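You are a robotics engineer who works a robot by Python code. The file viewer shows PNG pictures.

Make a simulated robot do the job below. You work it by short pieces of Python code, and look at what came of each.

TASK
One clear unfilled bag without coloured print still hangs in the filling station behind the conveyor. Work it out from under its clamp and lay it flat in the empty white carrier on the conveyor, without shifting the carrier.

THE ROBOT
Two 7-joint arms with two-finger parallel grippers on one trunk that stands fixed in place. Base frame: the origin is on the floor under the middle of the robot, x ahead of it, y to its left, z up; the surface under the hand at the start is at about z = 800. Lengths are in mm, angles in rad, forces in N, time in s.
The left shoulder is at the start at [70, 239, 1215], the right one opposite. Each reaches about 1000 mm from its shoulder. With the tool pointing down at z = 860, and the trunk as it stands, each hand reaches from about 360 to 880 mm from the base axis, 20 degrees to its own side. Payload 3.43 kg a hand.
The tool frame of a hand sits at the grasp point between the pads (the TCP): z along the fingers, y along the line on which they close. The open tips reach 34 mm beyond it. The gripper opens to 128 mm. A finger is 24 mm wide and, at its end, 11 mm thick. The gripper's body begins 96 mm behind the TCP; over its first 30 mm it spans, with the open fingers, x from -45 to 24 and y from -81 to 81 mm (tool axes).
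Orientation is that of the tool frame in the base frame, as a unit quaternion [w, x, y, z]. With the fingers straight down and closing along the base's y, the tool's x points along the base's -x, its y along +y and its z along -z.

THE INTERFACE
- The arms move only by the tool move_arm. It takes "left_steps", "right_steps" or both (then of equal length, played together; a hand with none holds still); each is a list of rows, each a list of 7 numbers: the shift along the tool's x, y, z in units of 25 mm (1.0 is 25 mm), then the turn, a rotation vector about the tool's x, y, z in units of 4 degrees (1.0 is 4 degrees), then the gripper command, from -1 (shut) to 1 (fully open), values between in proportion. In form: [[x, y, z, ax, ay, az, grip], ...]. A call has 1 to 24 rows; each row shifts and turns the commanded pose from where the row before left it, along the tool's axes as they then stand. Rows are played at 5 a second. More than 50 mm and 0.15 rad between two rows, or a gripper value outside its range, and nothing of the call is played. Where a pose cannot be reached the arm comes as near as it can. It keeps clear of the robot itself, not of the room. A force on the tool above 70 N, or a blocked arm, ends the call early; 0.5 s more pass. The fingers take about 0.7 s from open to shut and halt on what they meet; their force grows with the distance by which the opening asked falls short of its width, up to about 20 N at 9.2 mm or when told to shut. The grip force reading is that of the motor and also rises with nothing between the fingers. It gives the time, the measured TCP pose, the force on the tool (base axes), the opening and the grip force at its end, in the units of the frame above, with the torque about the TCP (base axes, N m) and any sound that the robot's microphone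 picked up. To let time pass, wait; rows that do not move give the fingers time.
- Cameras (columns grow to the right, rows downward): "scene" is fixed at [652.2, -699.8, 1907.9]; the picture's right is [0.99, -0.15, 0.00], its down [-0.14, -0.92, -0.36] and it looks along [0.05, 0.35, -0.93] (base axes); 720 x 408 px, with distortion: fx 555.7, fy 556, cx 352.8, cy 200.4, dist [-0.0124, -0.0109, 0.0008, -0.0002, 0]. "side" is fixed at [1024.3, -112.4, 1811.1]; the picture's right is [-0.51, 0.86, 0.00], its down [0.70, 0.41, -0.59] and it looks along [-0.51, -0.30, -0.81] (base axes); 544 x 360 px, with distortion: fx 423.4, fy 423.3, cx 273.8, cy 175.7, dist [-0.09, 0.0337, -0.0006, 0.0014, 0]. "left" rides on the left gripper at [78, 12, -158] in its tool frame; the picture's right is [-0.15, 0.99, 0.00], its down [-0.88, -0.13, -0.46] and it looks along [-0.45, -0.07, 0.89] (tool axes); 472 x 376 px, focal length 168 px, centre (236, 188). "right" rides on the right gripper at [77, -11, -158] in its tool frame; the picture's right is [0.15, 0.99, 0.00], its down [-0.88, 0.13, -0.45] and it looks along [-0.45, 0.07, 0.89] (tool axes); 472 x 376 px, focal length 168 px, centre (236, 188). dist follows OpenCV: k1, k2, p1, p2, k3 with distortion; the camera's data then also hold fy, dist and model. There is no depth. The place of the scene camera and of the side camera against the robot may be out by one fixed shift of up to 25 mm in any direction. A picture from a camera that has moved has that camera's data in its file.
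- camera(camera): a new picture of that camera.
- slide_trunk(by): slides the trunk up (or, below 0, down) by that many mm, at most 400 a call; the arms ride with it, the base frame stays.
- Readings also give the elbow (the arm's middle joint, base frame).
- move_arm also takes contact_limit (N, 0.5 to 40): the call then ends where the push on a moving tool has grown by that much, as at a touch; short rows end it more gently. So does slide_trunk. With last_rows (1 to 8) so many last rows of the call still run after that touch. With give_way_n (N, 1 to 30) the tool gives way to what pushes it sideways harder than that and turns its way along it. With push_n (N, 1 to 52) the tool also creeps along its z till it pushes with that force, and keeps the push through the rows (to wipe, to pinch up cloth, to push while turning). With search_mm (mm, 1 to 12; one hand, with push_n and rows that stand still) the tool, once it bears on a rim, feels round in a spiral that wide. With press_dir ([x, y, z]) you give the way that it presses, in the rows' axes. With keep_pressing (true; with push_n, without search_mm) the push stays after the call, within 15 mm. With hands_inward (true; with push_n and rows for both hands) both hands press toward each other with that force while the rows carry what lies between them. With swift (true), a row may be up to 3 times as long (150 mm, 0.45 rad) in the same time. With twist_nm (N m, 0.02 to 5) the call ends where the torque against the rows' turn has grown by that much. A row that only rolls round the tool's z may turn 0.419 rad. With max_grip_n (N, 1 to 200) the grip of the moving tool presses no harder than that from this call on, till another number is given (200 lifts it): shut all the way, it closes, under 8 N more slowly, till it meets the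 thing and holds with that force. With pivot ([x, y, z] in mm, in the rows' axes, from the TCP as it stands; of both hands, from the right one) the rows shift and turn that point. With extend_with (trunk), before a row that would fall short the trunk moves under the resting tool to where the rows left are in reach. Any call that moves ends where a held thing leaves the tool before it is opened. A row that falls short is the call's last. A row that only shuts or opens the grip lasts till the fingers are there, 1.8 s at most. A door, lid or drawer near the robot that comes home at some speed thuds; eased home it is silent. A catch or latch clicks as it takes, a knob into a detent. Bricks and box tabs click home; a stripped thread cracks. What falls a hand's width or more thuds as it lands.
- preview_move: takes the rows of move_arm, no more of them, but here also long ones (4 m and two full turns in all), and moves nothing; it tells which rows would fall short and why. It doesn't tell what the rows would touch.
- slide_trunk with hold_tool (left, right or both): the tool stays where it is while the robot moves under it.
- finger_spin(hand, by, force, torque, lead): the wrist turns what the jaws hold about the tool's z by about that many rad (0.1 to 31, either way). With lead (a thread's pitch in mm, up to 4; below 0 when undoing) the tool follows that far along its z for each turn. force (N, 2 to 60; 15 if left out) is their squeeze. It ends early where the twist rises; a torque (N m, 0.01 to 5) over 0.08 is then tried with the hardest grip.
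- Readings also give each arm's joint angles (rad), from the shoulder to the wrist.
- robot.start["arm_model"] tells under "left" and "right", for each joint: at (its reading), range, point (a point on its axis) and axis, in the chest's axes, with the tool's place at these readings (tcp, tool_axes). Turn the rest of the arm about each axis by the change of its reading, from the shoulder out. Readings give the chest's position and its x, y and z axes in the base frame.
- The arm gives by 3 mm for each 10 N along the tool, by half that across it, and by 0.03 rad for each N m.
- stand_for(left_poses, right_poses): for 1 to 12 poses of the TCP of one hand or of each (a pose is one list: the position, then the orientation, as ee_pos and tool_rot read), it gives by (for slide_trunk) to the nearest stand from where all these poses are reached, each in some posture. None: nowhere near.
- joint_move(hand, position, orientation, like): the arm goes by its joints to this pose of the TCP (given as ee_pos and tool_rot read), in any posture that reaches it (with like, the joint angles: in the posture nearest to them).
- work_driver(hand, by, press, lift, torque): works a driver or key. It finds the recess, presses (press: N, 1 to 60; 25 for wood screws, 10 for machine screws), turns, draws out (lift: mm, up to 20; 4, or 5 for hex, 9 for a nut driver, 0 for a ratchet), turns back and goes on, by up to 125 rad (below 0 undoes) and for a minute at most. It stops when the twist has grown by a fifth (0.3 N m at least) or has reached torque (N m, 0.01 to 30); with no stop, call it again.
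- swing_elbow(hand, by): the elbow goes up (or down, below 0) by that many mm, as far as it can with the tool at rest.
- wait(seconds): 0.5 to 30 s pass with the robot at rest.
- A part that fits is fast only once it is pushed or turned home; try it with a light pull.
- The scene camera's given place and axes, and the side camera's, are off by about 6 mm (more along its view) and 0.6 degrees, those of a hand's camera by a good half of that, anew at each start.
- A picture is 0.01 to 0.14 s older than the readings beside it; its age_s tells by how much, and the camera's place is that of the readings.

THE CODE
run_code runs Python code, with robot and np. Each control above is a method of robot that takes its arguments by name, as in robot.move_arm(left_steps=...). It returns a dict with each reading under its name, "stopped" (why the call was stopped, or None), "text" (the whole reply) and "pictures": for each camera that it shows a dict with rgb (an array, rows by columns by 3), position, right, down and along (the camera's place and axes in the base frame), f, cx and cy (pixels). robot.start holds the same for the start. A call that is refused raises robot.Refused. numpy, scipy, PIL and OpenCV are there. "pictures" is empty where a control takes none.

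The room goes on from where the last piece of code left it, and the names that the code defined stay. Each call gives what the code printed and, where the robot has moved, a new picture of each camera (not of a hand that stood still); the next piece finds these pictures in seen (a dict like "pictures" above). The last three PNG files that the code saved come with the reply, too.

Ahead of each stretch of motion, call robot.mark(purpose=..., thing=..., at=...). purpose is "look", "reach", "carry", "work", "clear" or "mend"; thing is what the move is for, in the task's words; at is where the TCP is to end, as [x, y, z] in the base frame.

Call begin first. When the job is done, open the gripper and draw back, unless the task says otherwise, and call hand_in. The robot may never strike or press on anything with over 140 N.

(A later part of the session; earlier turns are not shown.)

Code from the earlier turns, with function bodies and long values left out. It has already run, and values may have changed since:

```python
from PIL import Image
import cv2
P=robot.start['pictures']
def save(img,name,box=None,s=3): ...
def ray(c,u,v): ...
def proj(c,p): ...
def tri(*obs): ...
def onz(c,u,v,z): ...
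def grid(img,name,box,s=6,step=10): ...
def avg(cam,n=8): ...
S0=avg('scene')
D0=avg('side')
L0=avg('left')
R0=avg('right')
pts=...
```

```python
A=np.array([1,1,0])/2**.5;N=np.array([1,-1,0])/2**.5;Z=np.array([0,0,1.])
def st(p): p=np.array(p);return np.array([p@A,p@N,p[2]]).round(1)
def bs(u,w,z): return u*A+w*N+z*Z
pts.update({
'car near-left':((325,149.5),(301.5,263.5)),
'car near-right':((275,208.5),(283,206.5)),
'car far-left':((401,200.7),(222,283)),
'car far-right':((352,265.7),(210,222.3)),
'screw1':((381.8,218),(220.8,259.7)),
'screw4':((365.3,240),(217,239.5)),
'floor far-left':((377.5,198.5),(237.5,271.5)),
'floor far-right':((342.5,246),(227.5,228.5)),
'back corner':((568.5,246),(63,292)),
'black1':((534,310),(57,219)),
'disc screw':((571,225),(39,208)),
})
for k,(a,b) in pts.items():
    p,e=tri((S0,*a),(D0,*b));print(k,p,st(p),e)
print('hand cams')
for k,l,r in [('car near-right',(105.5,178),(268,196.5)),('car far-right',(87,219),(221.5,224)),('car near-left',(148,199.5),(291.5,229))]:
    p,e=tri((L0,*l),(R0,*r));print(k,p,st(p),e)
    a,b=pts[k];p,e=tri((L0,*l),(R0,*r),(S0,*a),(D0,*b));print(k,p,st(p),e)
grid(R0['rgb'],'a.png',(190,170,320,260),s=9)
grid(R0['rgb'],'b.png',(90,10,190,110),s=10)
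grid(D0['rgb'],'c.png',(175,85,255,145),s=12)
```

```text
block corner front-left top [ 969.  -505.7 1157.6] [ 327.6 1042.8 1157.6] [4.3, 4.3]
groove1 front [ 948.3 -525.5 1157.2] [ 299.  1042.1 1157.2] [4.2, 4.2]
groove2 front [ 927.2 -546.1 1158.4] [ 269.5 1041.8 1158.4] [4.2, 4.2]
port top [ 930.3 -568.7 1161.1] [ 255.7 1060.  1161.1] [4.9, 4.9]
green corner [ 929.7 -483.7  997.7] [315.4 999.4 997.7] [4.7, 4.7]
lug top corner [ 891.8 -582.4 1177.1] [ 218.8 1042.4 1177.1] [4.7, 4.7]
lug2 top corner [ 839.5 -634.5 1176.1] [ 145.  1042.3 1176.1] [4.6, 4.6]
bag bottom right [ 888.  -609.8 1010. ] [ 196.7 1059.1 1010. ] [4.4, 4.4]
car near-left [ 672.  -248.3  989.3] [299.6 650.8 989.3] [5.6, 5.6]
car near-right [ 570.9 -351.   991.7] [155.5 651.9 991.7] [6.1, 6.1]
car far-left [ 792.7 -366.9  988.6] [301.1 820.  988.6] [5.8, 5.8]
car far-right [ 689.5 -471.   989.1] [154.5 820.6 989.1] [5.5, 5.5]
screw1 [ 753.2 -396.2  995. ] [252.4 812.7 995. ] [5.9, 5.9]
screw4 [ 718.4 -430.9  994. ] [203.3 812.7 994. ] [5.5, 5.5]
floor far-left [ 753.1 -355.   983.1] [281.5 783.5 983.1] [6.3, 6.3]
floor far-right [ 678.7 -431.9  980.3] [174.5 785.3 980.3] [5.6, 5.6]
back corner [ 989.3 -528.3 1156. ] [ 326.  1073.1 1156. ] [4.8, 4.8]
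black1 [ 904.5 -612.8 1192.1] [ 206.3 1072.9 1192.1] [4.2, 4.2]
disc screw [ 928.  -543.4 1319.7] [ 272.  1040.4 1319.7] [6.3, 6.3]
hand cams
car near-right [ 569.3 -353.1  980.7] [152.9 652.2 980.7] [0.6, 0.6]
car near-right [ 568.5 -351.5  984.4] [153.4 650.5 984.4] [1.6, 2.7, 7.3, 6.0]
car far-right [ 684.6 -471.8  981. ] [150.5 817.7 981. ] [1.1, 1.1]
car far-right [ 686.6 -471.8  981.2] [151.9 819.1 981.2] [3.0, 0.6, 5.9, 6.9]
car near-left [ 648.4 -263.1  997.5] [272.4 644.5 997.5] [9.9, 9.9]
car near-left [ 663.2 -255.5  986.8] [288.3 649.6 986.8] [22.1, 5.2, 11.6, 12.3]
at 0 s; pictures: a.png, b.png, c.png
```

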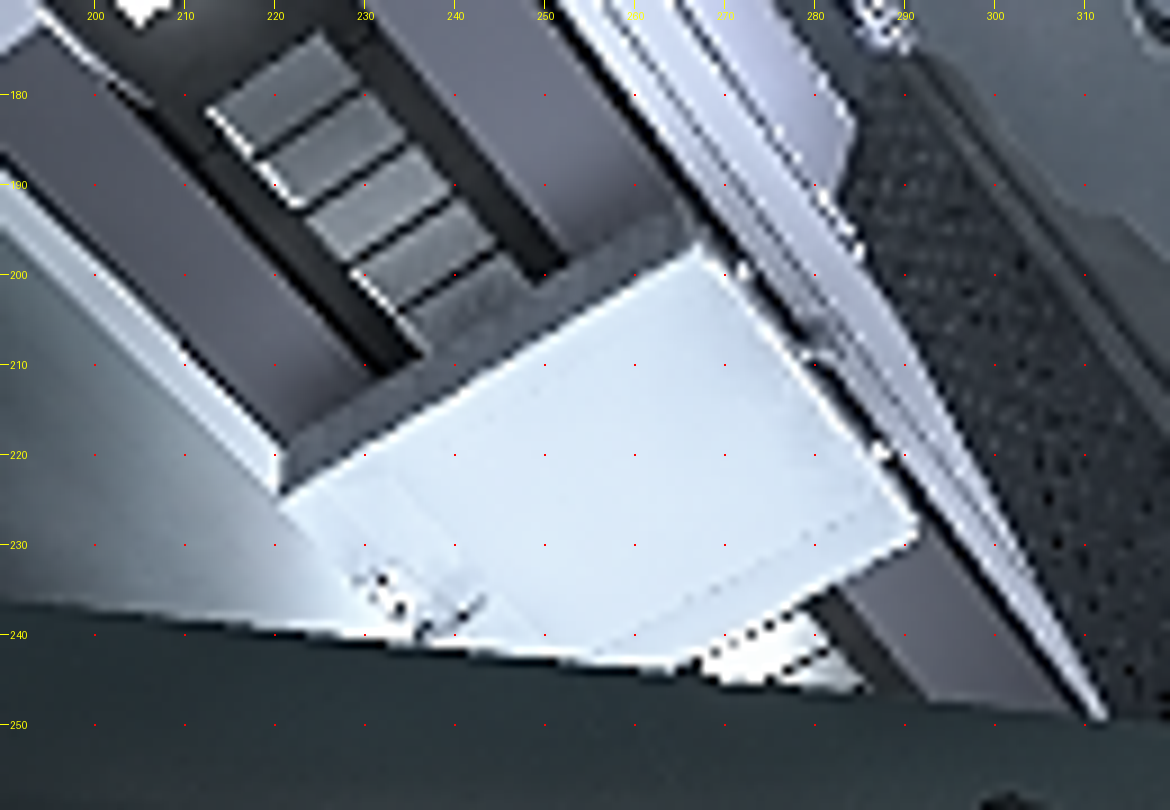

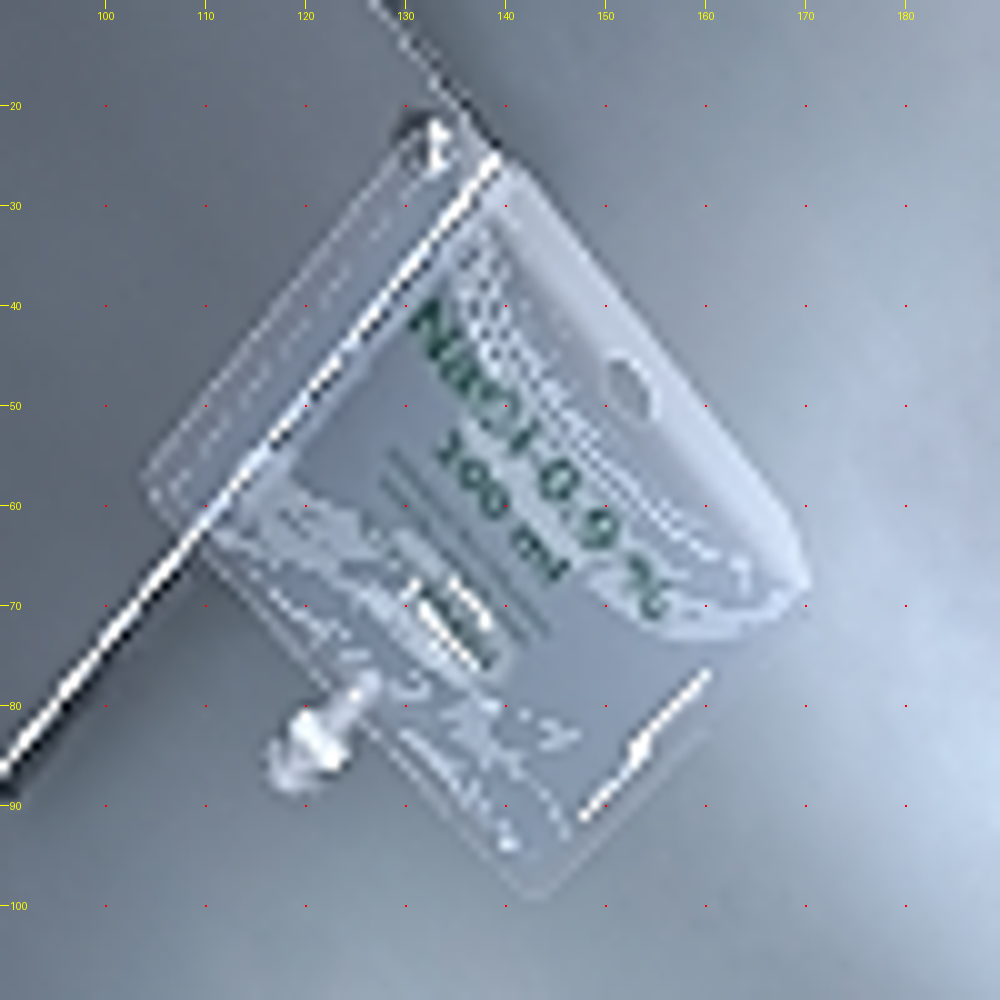

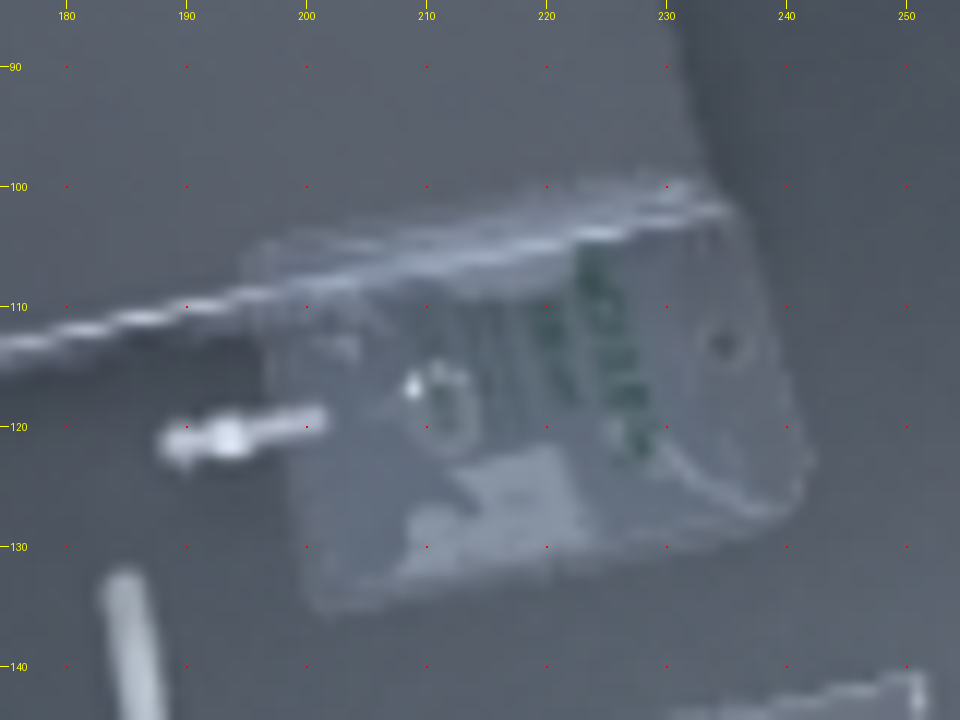

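```python
from scipy.spatial.transform import Rotation as Rot, Slerp
def q2R(q): return Rot.from_quat([q[1],q[2],q[3],q[0]])
def R2q(R): x,y,z,w=R.as_quat();return [w,x,y,z]
def ori(pitch,yaw=0,roll=0):
    # pitch: degrees below level; fingers toward the station; camera under the hand
    p=np.radians(pitch)
    z=N*np.cos(p)-Z*np.sin(p);y=A;x=np.cross(y,z)
    return Rot.from_rotvec(Z*np.radians(yaw))*Rot.from_matrix(np.stack([x,y,z],1))*Rot.from_rotvec([0,0,np.radians(roll)])
cur=dict(robot.start)
def g_of(mm): return float(np.clip(mm/64-1,-1,1))
def rows_from(poses,p0=None,R0_=None):
    p=np.array(cur['right_ee_pos'],float) if p0 is None else p0
    R=q2R(cur['right_tool_rot']) if R0_ is None else R0_
    out=[]
    for pp,RR,g in poses:
        d=R.inv().apply(pp-p)/25;r=np.degrees((R.inv()*RR).as_rotvec())/4
        out.append([*map(float,d),*map(float,r),float(g)]);p,R=pp,RR
    return out
def line(p1,R1,g0,g1,n,ease=True,p0=None,R0_=None):
    p0=np.array(cur['right_ee_pos'],float) if p0 is None else p0
    Ra=q2R(cur['right_tool_rot']) if R0_ is None else R0_
    sl=Slerp([0,1],Rot.concatenate([Ra,R1]));L=[]
    for i in range(1,n+1):
        t=i/n
        s=0.5*t+0.5*(3*t*t-2*t**3) if ease else t
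        L.append((p0+(p1-p0)*s,sl(min(s,1)),g0+(g1-g0)*t))
    return L
def show(r):
    global cur
    cur={**cur,**r}
    R=q2R(r['right_tool_rot']).as_matrix()
    print('t',r['clock'],'stopped',r['stopped'],'uwz',st(r['right_ee_pos']),'zaxis',(st(R[:,2]*1000)/1000).round(3),'yaxis',(st(R[:,1]*1000)/1000).round(3),'F(uwz)',st(r['right_ft_force']),'T',r['right_wrist_torque'],'open',r['right_opening'],'gf',r['right_gripper_force'])
    print(' joints',r['right_joint angles'],'elbow',r['right_elbow'],'chest',r.get('chest position'))
    for l in r['text'].split('\n'):
        if 'sound' in l.lower() or 'heard' in l.lower(): print(l)
print('green back',st(onz(D0,85.5,319.5,998)),'bag bl',st(onz(D0,101,311.5,1010)))
print('sensor',[st(tri((S0,*a),(D0,*b))[0]) for a,b in [((482,137),(183,308)),((504,152),(157,313))]])
print('hole',st(tri((S0,535.5,271),(D0,74.5,257.5))[0]))
print('start',st(cur['right_ee_pos']))
path=line(bs(254,920,1125),ori(0),1,g_of(90),16)
print(robot.preview_move(right_steps=rows_from(path))['text'])
print(robot.stand_for(right_poses=[[*bs(254,1040,1125),*R2q(ori(0))],[*bs(226,800,1010),*R2q(ori(80))]])['text'])
```

```text
green back [ 317.8 1099.   998. ] bag bl [ 313.5 1064.5 1010. ]
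sensor [array([ 398. ,  884.1, 1157.4]), array([ 396.4,  924.5, 1157.7])]
hole [ 266.9 1054.3 1156. ]
start [ -27.4  629.7 1230. ]
every row is in reach
by: 0.0
at 0 s; pictures: scene, side
```

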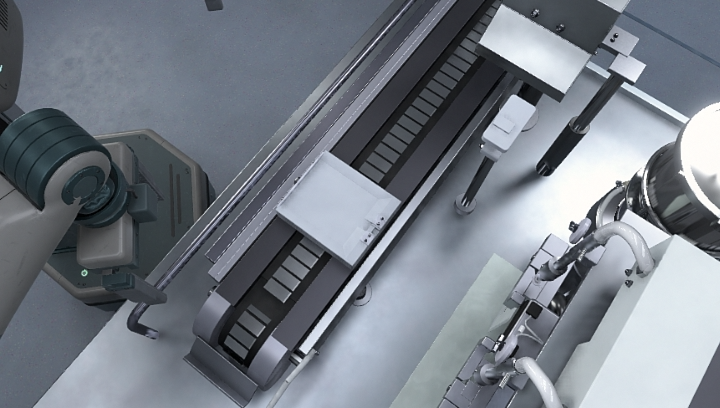

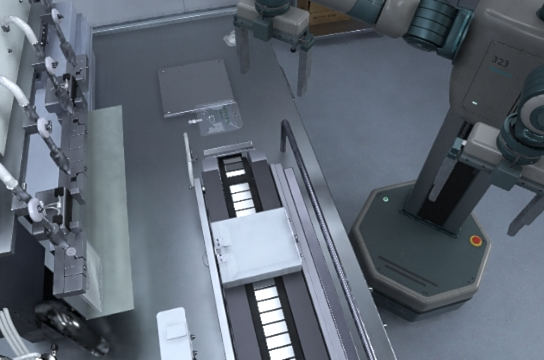

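```python
tgt=bs(254,935,1138)
robot.mark(purpose='reach',thing='clear unfilled bag',at=[float(x) for x in tgt])
r=robot.move_arm(right_steps=rows_from(line(tgt,ori(0),1,g_of(90),16)));show(r)
R1=avg('right');S1=avg('scene');D1=avg('side')
save(R1['rgb'][::-1,::-1].copy(),'a.png',s=3)
```

```text
t 4.9 stopped None uwz [ 252.2  935.8 1140. ] zaxis [ 0.     1.    -0.002] yaxis [ 1.    -0.     0.001] F(uwz) [0.7 0.1 1.3] T [0.01, -0.03, 0.02] open 89.0 gf 0.1
 joints [1.892, 0.639, -2.339, 1.508, -2.861, 1.478, -1.031] elbow [418.9, -480.2, 1306.2] chest [5.8, -2.1, 1214.0]
at 5 s; pictures: scene, right, side, a.png
```

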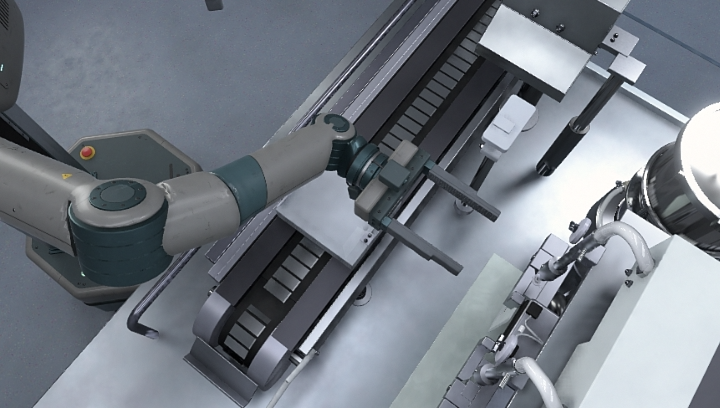

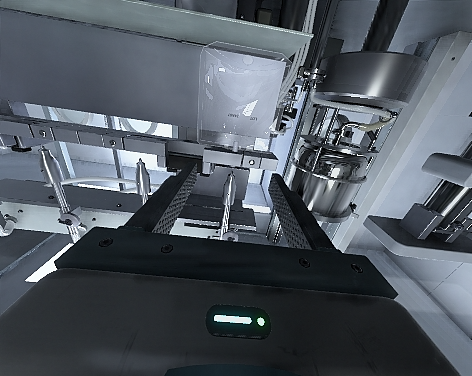

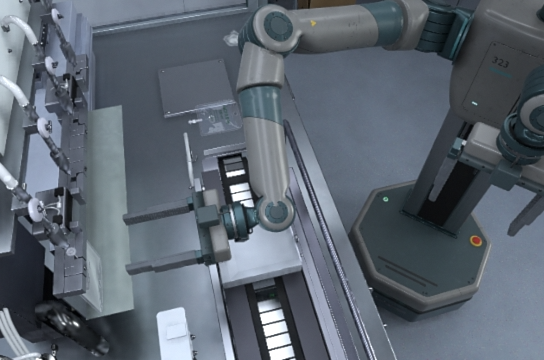

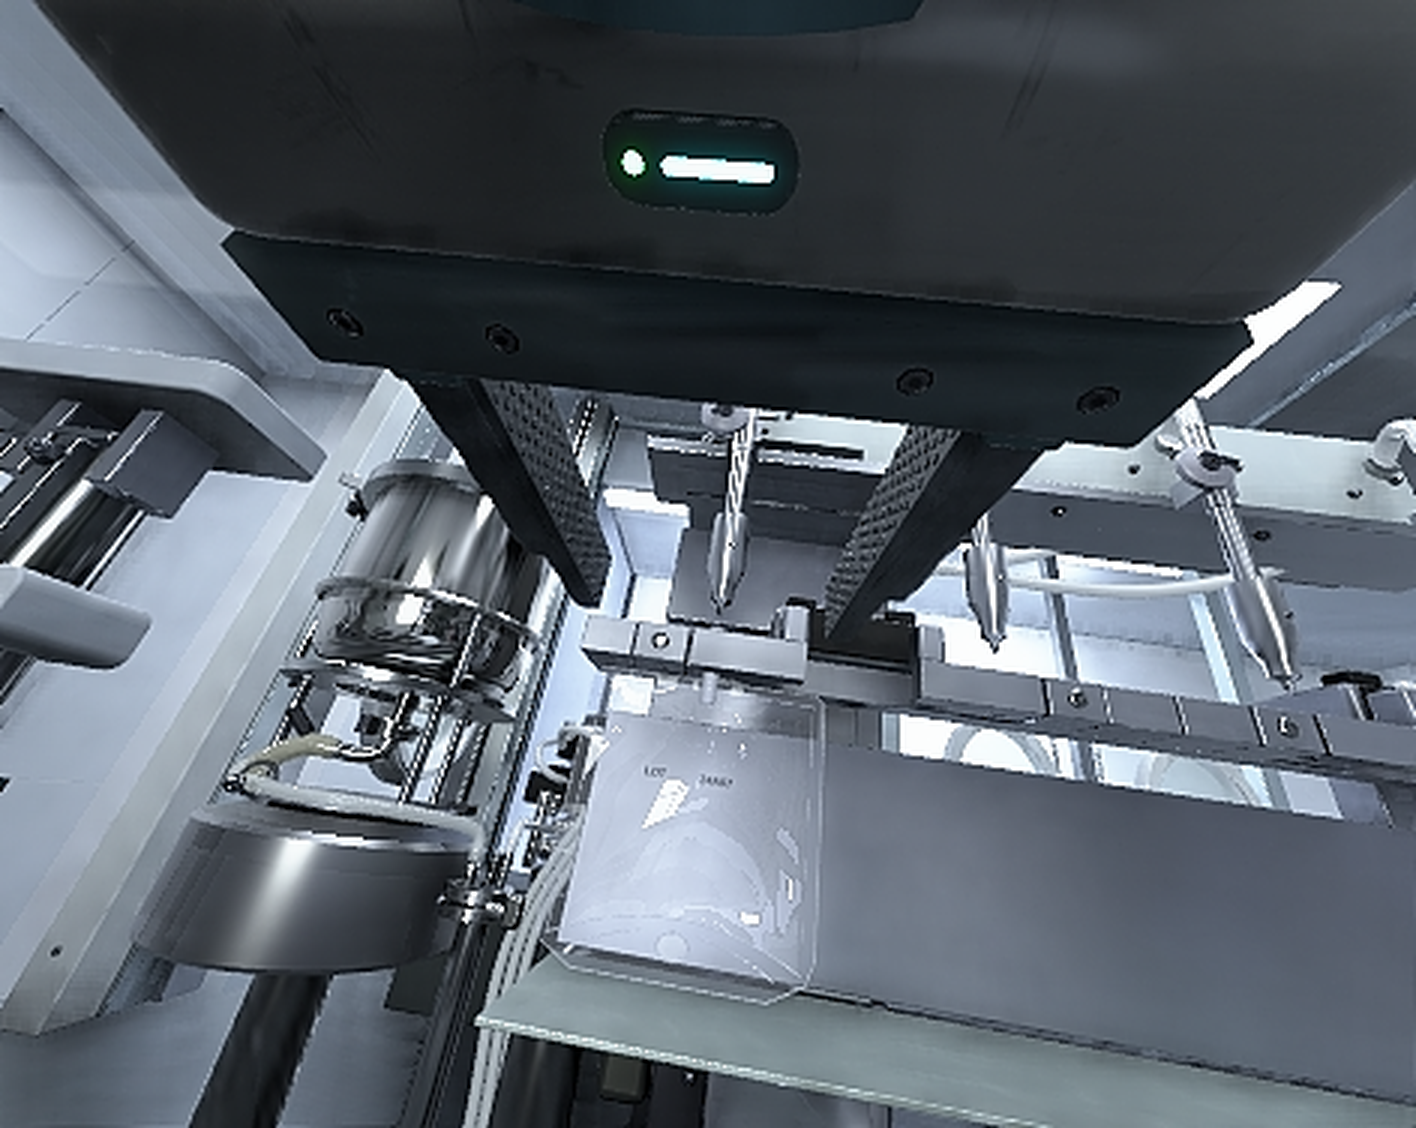

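```python
from PIL import ImageDraw
def rect(c,w,u0,u1,z0,z1,s,name):
    us=np.arange(u1,u0,-1/s);zs=np.arange(z1,z0,-1/s)
    U,ZZ=np.meshgrid(us,zs)
    Pp=U[...,None]*A+w*N+ZZ[...,None]*Z
    m=proj(c,Pp.reshape(-1,3)).reshape(*U.shape,2).astype(np.float32)
    im=Image.fromarray(cv2.remap(c['rgb'],m[...,0],m[...,1],cv2.INTER_CUBIC));dr=ImageDraw.Draw(im)
    for u in range(int(u0//10+1)*10,int(u1),10):
        dr.text(((u1-u)*s-8,2),str(u),fill=(255,255,0))
        for z in range(int(z0//10+1)*10,int(z1),10):
            x,y=(u1-u)*s,(z1-z)*s;dr.point([(x,y),(x+1,y),(x,y+1),(x+1,y+1)],fill=(255,0,0))
    for z in range(int(z0//10+1)*10,int(z1),10): dr.text((2,(z1-z)*s-5),str(z),fill=(255,255,0))
    im.save(name)
rect(R1,1058,170,340,980,1200,5,'a.png')
grid(R1['rgb'],'b.png',(190,120,290,190),s=12)
grid(R1['rgb'],'c.png',(185,20,320,190),s=7)
print(st(R1['position']))
```

```text
[ 239.5  777.5 1063. ]
at 5 s; pictures: a.png, b.png, c.png
```

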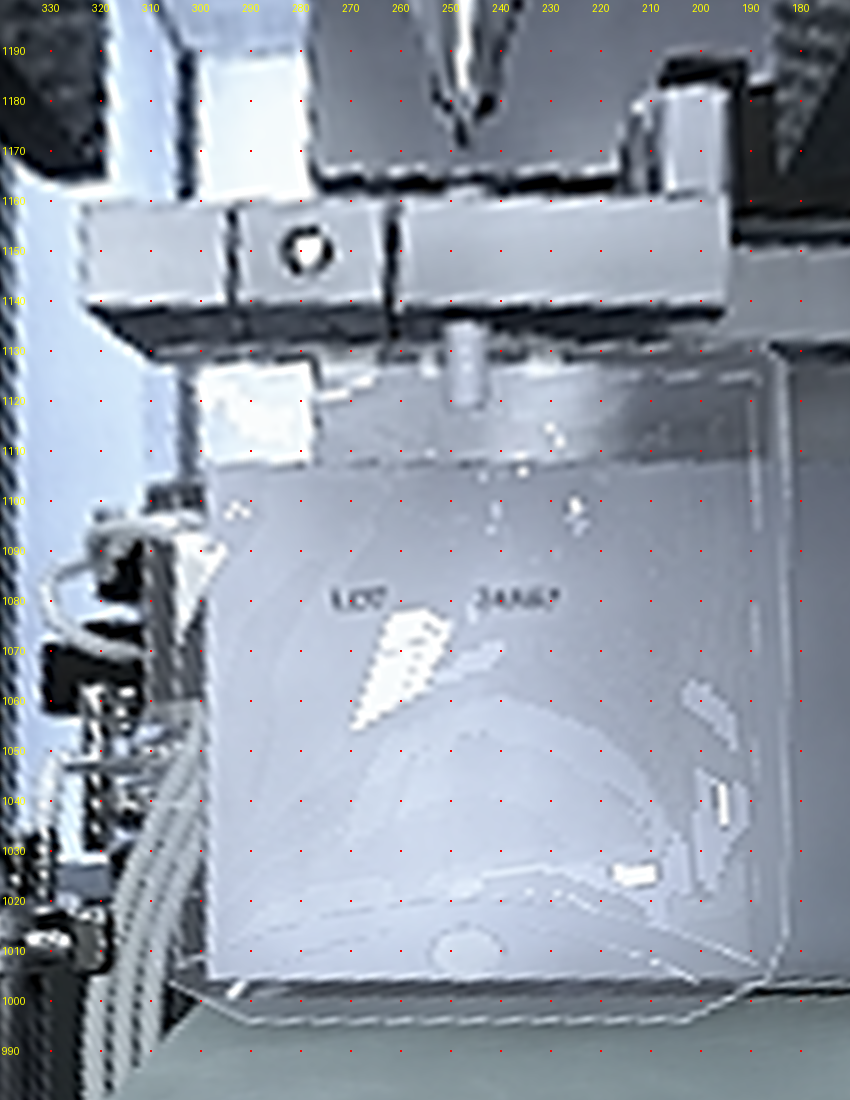

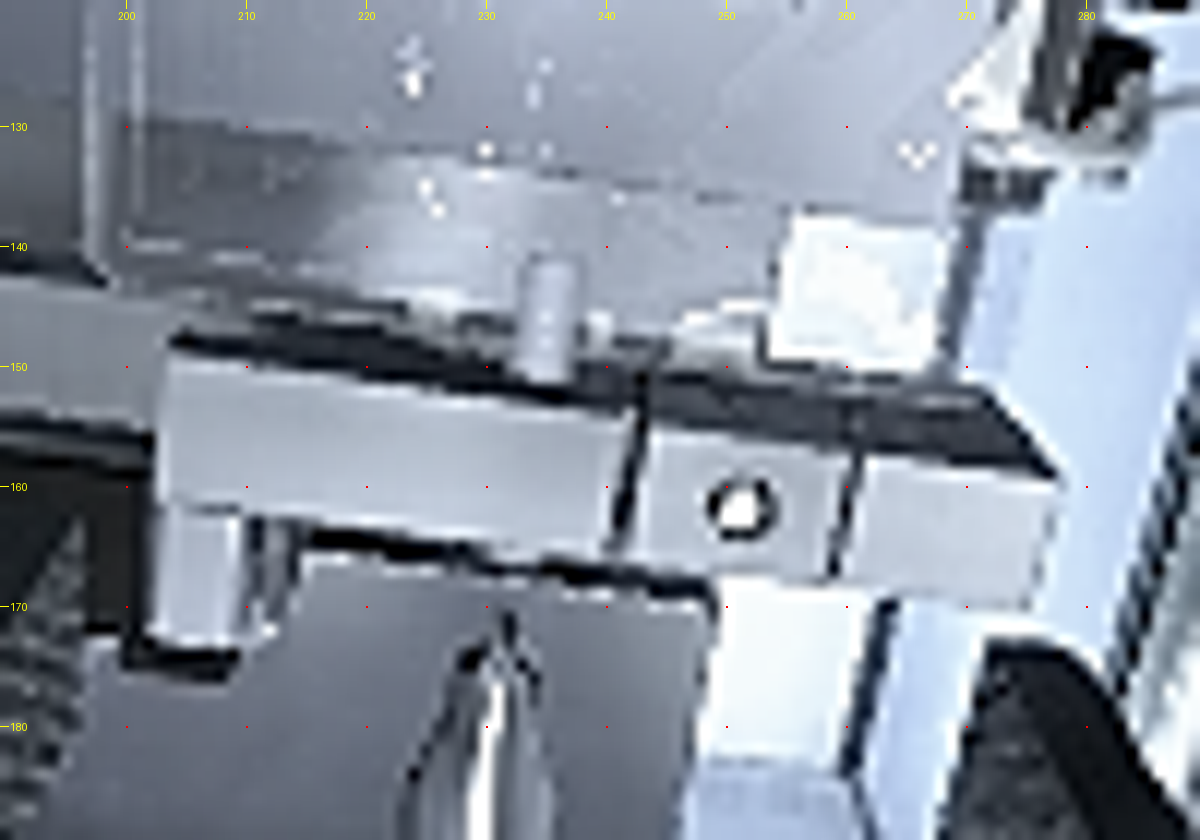

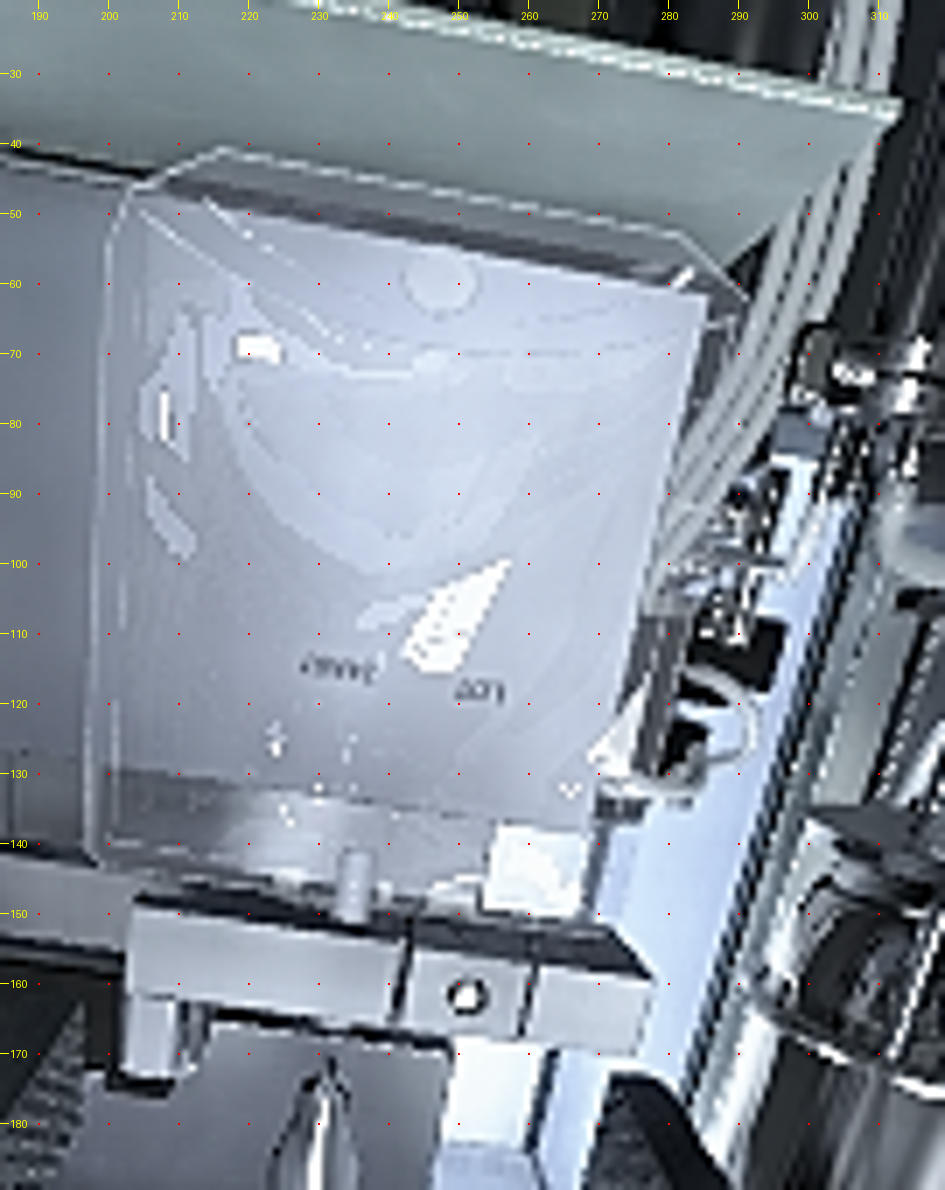

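```python
def toolpt(r,p): return np.array(r['right_ee_pos'])+q2R(r['right_tool_rot']).apply(p)
r1=dict(cur)
def gridp(c,name,box,s,P3):
    grid(c['rgb'],name,box,s)
    im=Image.open(name);dr=ImageDraw.Draw(im)
    for u,v in proj(c,P3):
        x,y=(u-box[0]+.5)*s,(v-box[1]+.5)*s;dr.ellipse([x-3,y-3,x+3,y+3],outline=(0,255,0))
    im.save(name)
tips=[toolpt(r1,[x,sg*(44.5+t),34]) for x in(-12,12) for sg in(-1,1) for t in (0,11)]
gridp(S1,'a.png',(400,170,520,290),9,tips)
gridp(D1,'b.png',(110,195,210,290),11,tips)
gridp(R1,'c.png',(130,150,330,250),7,tips)
```

```text
at 5 s; pictures: a.png, b.png, c.png
```

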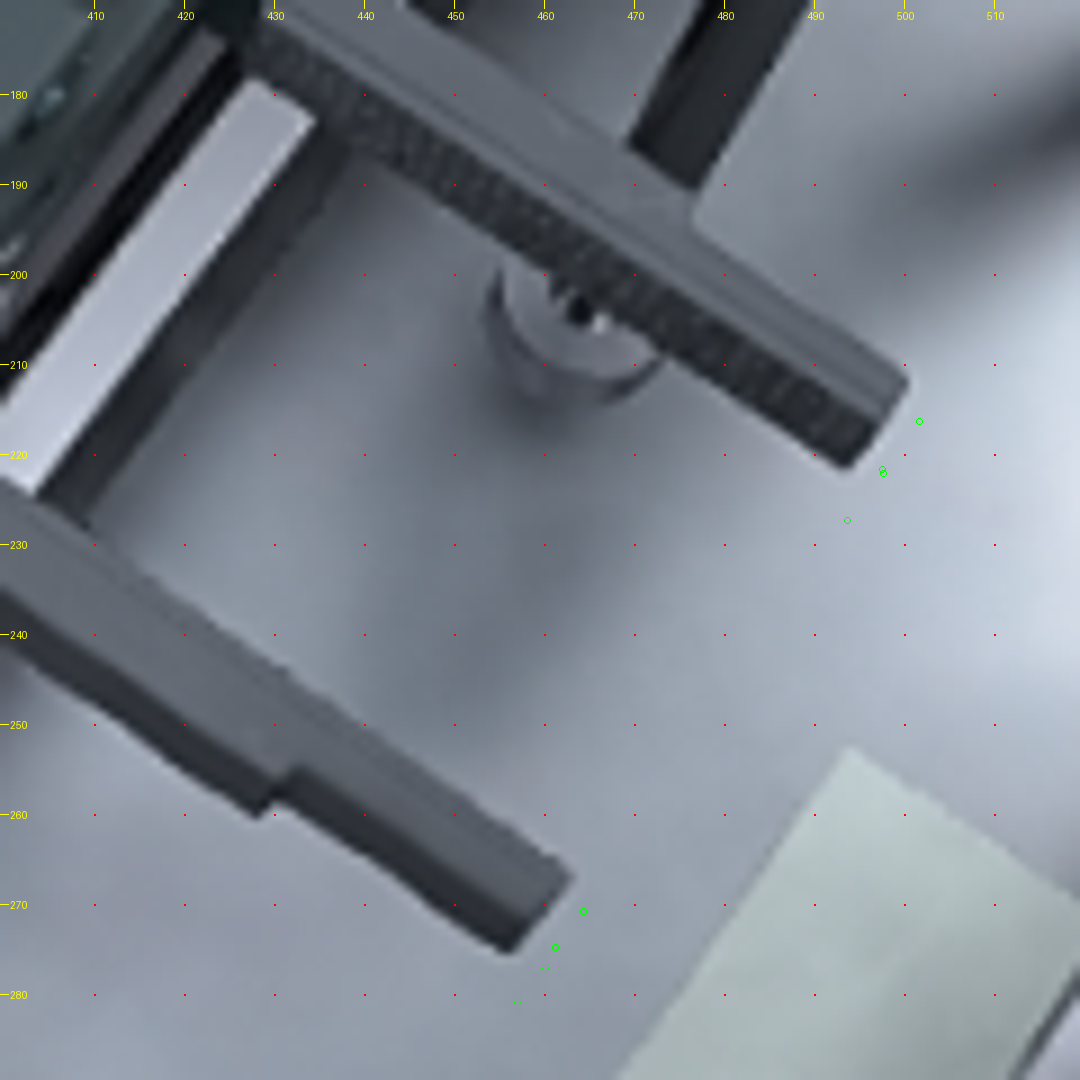

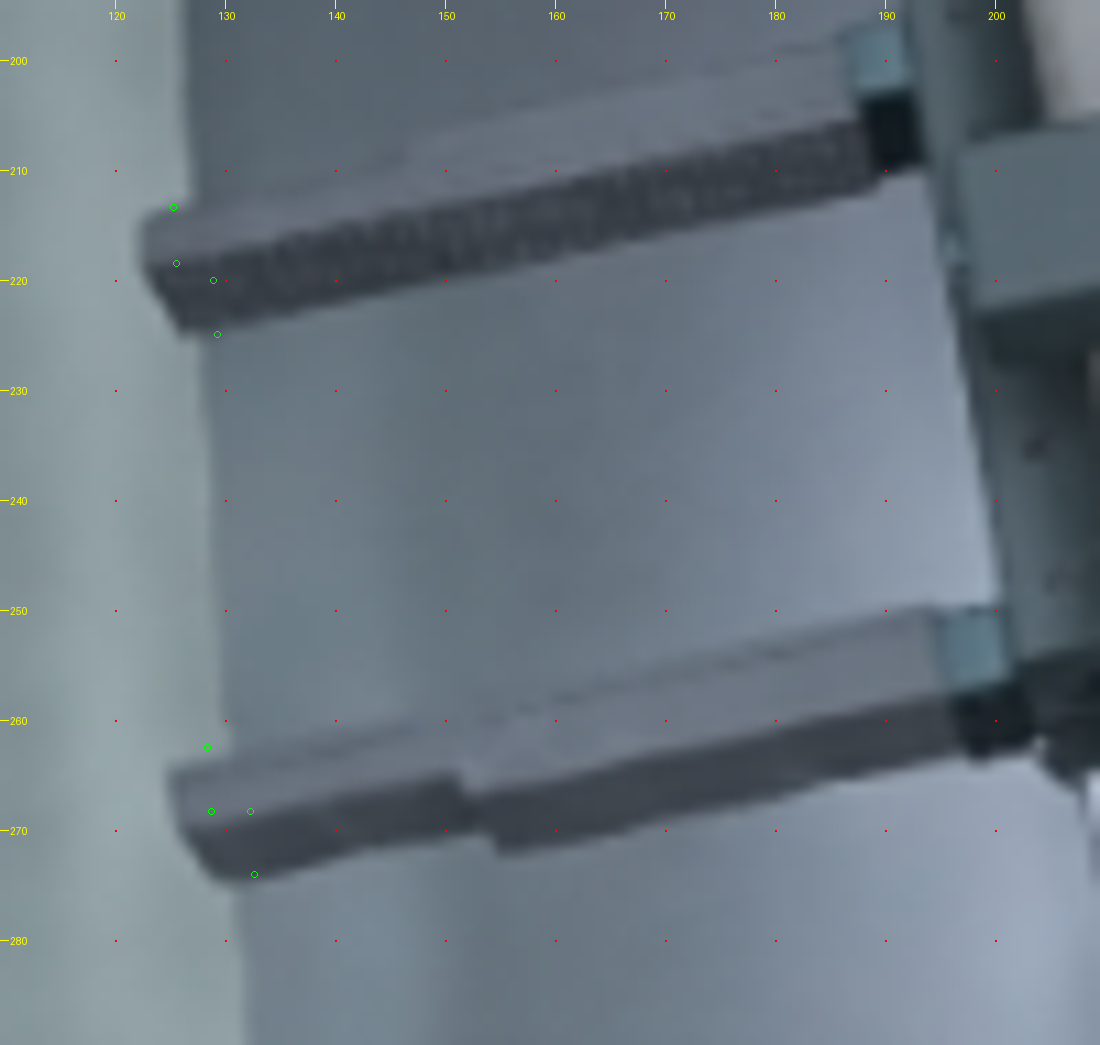

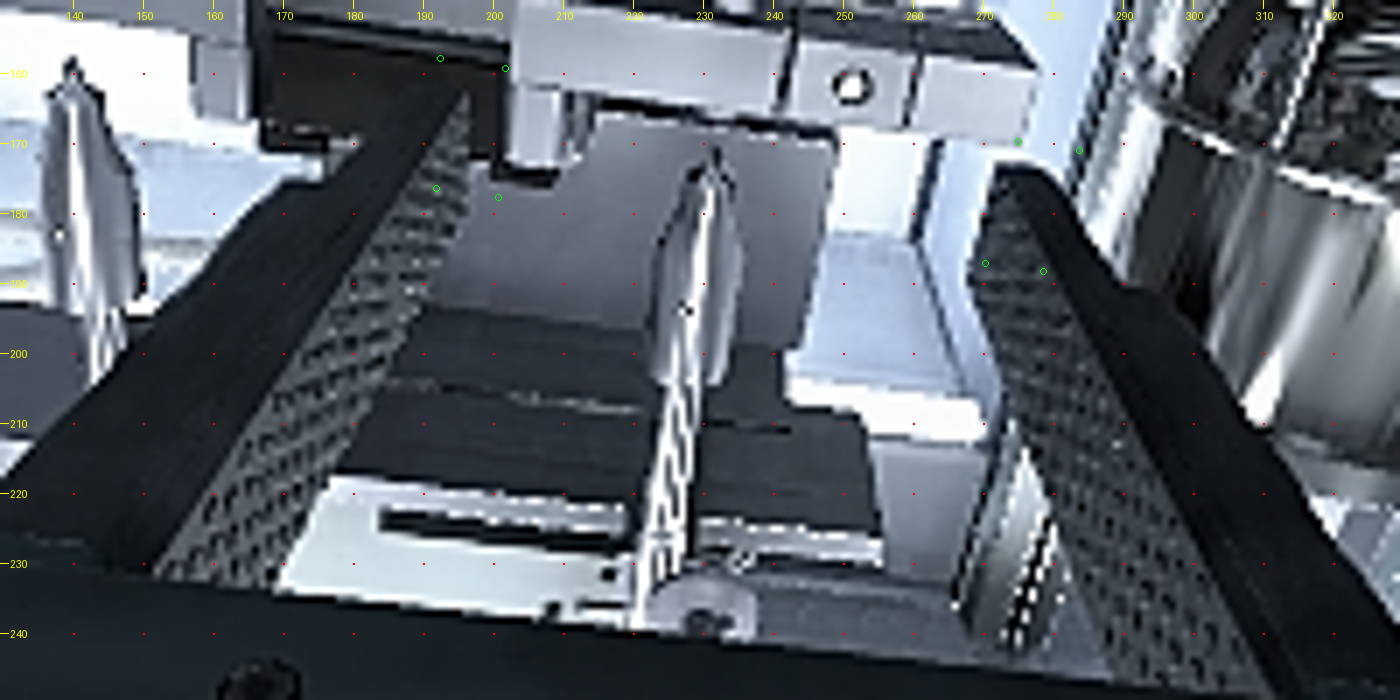

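```python
r0=robot.start
tips0=[toolpt(r0,[x,sg*(64+t),34]) for x in(-10.5,10.5) for sg in(-1,1) for t in (0,11)]
gridp(R0,'a.png',(150,140,320,230),8,tips0)
gridp(D0,'b.png',(225,40,325,110),10,tips0)
grid(R1['rgb'],'c.png',(0,95,210,190),s=7)
```

```text
at 5 s; pictures: a.png, b.png, c.png
```

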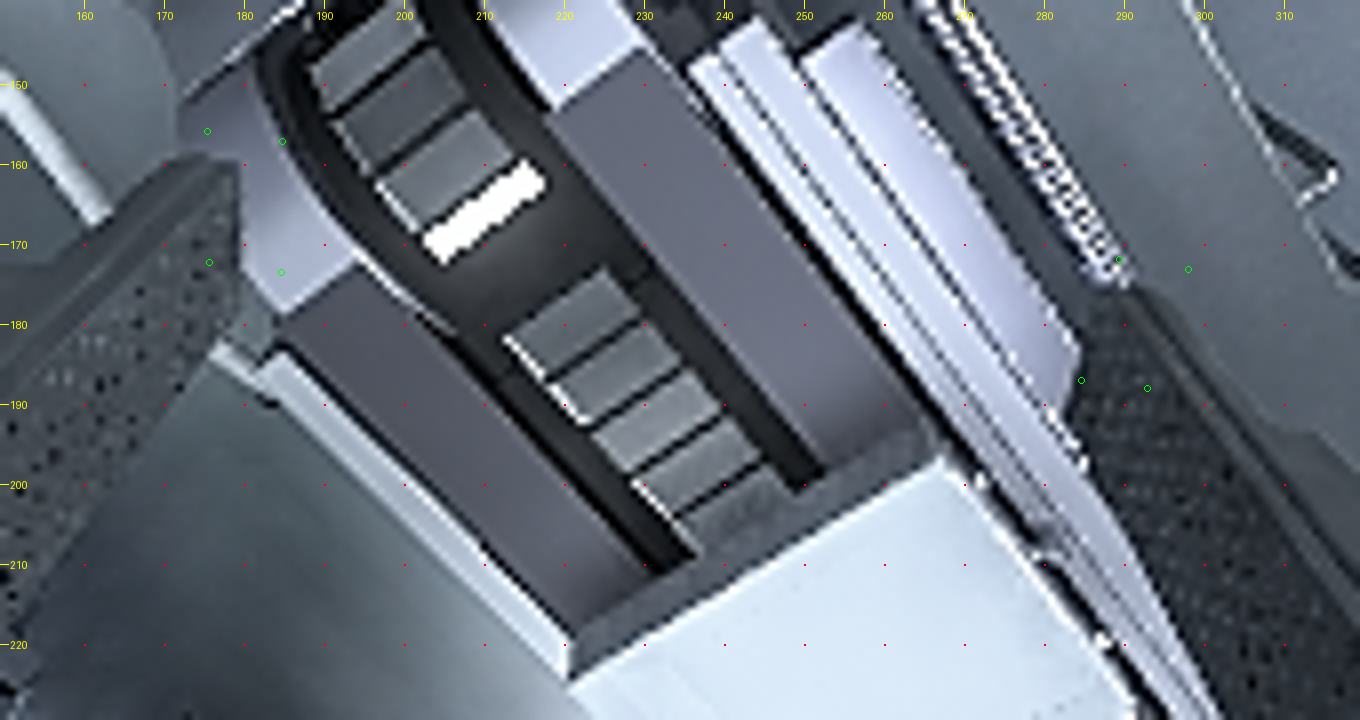

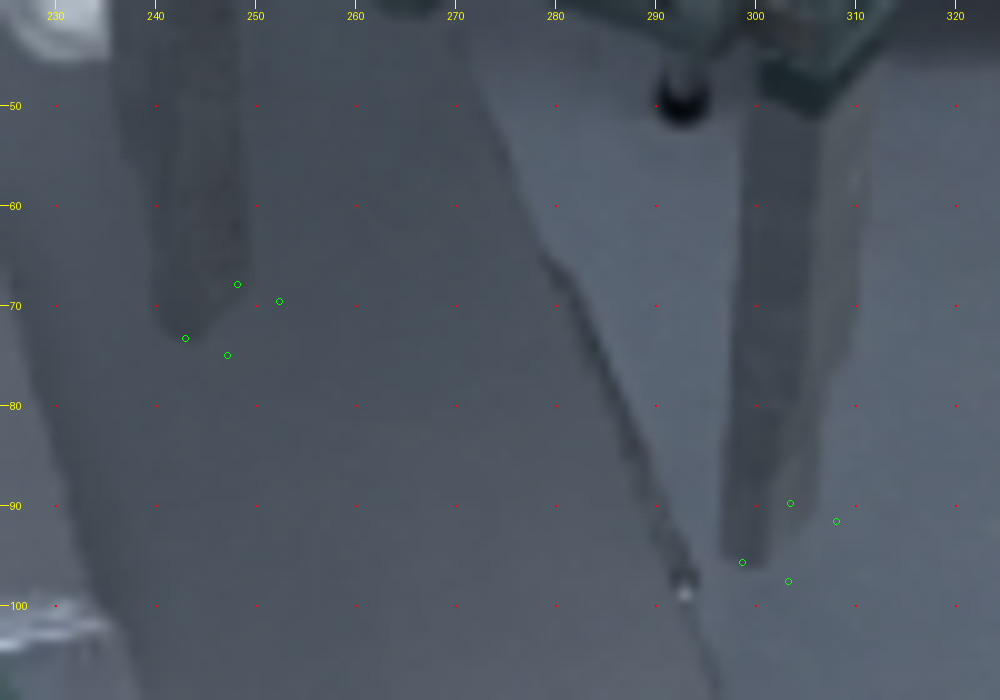

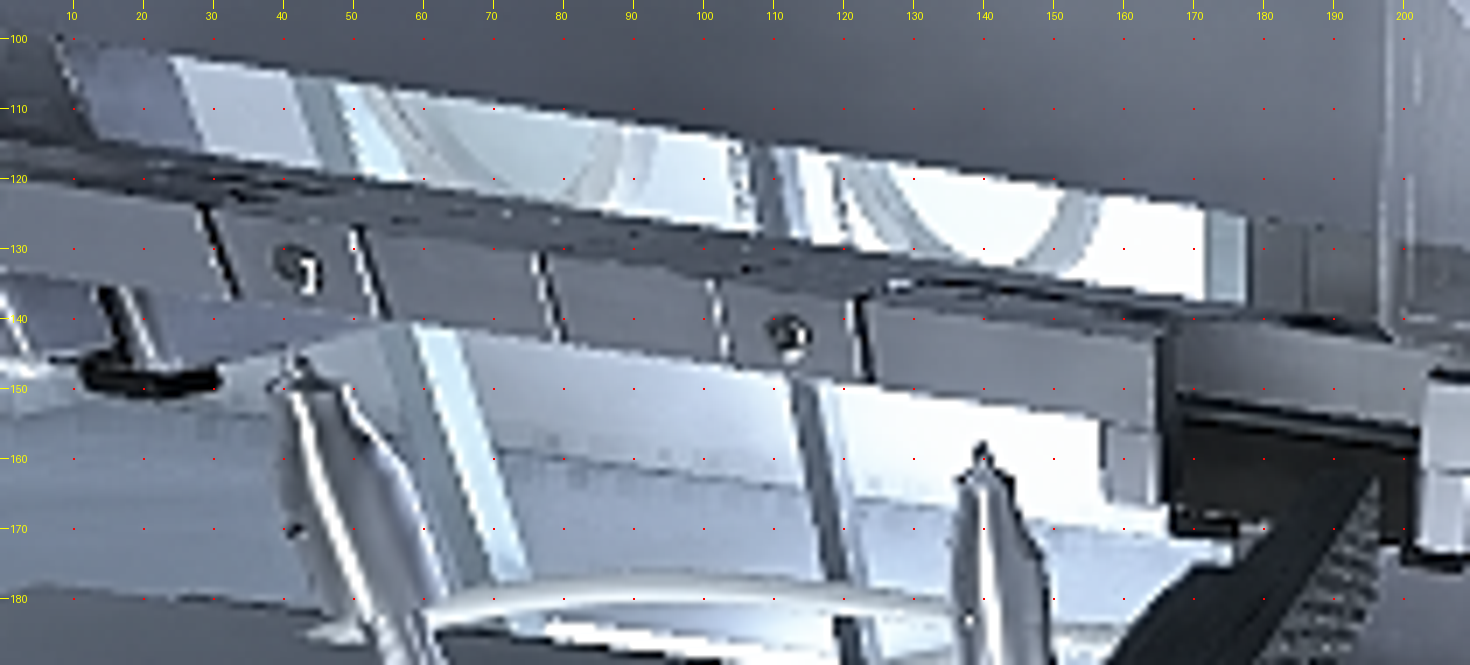

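```python
from scipy.optimize import least_squares
views={'S':(S0,'scene'),'D':(D0,'side'),'R0':(R0,'right'),'R1':(R1,'right'),'L0':(L0,'left')}
def adj(c,x):
    B=np.stack([c['right'],c['down'],c['along']],1)
    B2=B@Rot.from_rotvec(x[3:6]).as_matrix()
    d=dict(c);d['position']=c['position']+B@x[:3];d['right'],d['down'],d['along']=B2.T;return d
obs={k:{'S':a,'D':b} for k,(a,b) in pts.items() if k not in('bag bottom right','black1','disc screw')}
obs['block corner front-left top']['R1']=(275,170)
obs['groove1 front']['R1']=(258.7,168)
obs['groove2 front']['R1']=(240.8,166)
obs['green corner']['R1']=(313,35.8)
obs['lug top corner']['R1']=(209.5,173)
obs['lug2 top corner']['R1']=(165,166.8)
obs['car near-right'].update(L0=(105.5,178),R0=(267.3,196.3))
obs['car far-right'].update(L0=(87,219),R0=(220.5,224.7))
obs['car near-left'].update(R0=(292,229))
obs['screw4'].update(R0=(232,234))
obs['estop']={'D':(475.7,240.3),'R0':(378.8,30),'S':(87,152.5)}
obs['led']={'D':(385.3,198.8),'R0':(302.5,15.2),'S':(84,272.5)}
obs['green corner2']={'D':(121.5,104.7),'R0':(51,152.7)}
# finger points: (view, reading, sx, sy, outer, half opening, pixel)
fp=[('S',r1,-1,1,1,44.5,(500.5,211.5)),('S',r1,1,1,0,44.5,(493.5,221.8)),('S',r1,-1,-1,0,44.5,(463.3,266.7)),('S',r1,1,-1,1,44.5,(456,275.7)),
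('D',r1,-1,-1,1,44.5,(122,214.3)),('D',r1,1,-1,0,44.5,(126,225)),('D',r1,-1,1,0,44.5,(124.7,264.2)),('D',r1,1,1,1,44.5,(129,274.7)),
('R1',r1,1,1,0,44.5,(271.5,172.7)),('R1',r1,-1,1,0,44.5,(268,187)),('R1',r1,1,1,1,44.5,(279,173.5)),('R1',r1,1,-1,0,44.5,(197,161.5)),('R1',r1,-1,-1,0,44.5,(196.5,177.5)),
('R0',r0,1,-1,0,64,(179.3,159.5)),('R0',r0,-1,-1,0,64,(179.7,175.5)),('R0',r0,1,-1,1,64,(171.5,158.3)),('R0',r0,1,1,0,64,(286,174.7)),('R0',r0,-1,1,0,64,(282,190)),
('D',r0,-1,1,0,64,(296.3,95)),('D',r0,-1,1,1,64,(300.7,96.7)),('D',r0,-1,-1,0,64,(244,74))]
names=list(obs);cams=['scene','side','right','left']
def solve():
    global names,X,CX,PT
    names=list(obs)
    x0=np.concatenate([np.zeros(24),[10.5,10,0,34],*[tri(*[(views[v][0],*p) for v,p in obs[k].items()])[0] for k in names]])
    def res(x):
        cx={c:x[6*i:6*i+6] for i,c in enumerate(cams)};hw,th,do,tz=x[24:28]
        V={v:adj(c,cx[n]) for v,(c,n) in views.items()};out=[]
        for i,k in enumerate(names):
            p=x[28+3*i:31+3*i]
            for v,uv in obs[k].items(): out+=list((proj(V[v],p)[0]-uv)/0.5)
        for v,rr,sx,sy,o,h,uv in fp:
            out+=list((proj(V[v],toolpt(rr,[sx*hw,sy*(h+do+o*th),tz]))[0]-uv)/0.7)
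        for c in cams:
            s=(12,0.01) if c in('scene','side') else (3,0.006)
            out+=list(cx[c][:3]/s[0])+list(cx[c][3:]/s[1])
        out+=[(hw-10.5)/2,(th-10)/2,do/1,(tz-34)/1]
        return np.array(out)
    s=least_squares(res,x0,loss='soft_l1',x_scale='jac');X=s.x
    CX={c:X[6*i:6*i+6] for i,c in enumerate(cams)}
    print('rms',np.sqrt(np.mean(s.fun**2)),'max',np.abs(s.fun).max(),X[24:28].round(1))
    for c in cams: print(c,CX[c][:3].round(1),np.degrees(CX[c][3:]).round(2))
    PT={k:X[28+3*i:31+3*i] for i,k in enumerate(names)}
    for k in names: print(k,st(PT[k]))
solve()
def onw(c,u,v,w):
    o,d=ray(c,u,v);return st(o+d*(w-o@N)/(d@N))
R1a=adj(R1,CX['right'])
wp=st(PT['port top'])[1];wf=st(PT['groove2 front'])[1]
print('tube top',onw(R1a,234.7,151.2,wp-4),'tube bottom',onw(R1a,235.3,141,wp),'edges',onw(R1a,232.5,146,wp),onw(R1a,237.5,146.5,wp),'clamp bottom',onw(R1a,234.5,153.3,wf),'nozzle tip',onw(R1a,231.8,170.5,wp))
rect(R1a,wp,170,340,980,1200,5,'a.png')
```

```text
rms 0.4459537639815166 max 2.2444689135582916 [10.3 10.   0.8 33.3]
scene [-4.7  6.2  5.6] [-0.07  0.45 -0.1 ]
side [ 5.9 -4.2  4.8] [-0.27  0.    0.12]
right [ 4.9 -1.3 -0.2] [ 0.15 -0.06  0.27]
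left [ 0.5 -0.3 -0.4] [ 0.    0.06 -0.12]
block corner front-left top [ 323.5 1042.9 1150.7]
groove1 front [ 294.9 1042.1 1150.6]
groove2 front [ 265.2 1041.8 1151.5]
port top [ 251.5 1059.7 1154.4]
green corner [ 312.7 1000.   989.2]
lug top corner [ 214.4 1041.9 1171. ]
lug2 top corner [ 140.6 1041.6 1170.3]
car near-left [297.8 649.8 980.3]
car near-right [153.  650.3 981. ]
car far-left [298.6 819.6 979.2]
car far-right [151.4 819.7 979.1]
screw1 [249.8 812.2 985.7]
screw4 [200.5 811.9 983.8]
floor far-left [279.1 782.9 973.5]
floor far-right [171.7 784.6 970.8]
back corner [ 322.  1073.3 1149.1]
estop [  87.4 -206.3  257.4]
led [-197.8   81.4  259.2]
green corner2 [-268.   997.7  991.3]
tube top [ 251.9 1055.7 1132. ] tube bottom [ 250.6 1059.7 1116. ] edges [ 247.1 1059.7 1124.8] [ 255.5 1059.7 1124.5] clamp bottom [ 251.6 1041.8 1131.8] nozzle tip [ 251.6 1059.7 1168.2]
at 5 s; pictures: a.png
```

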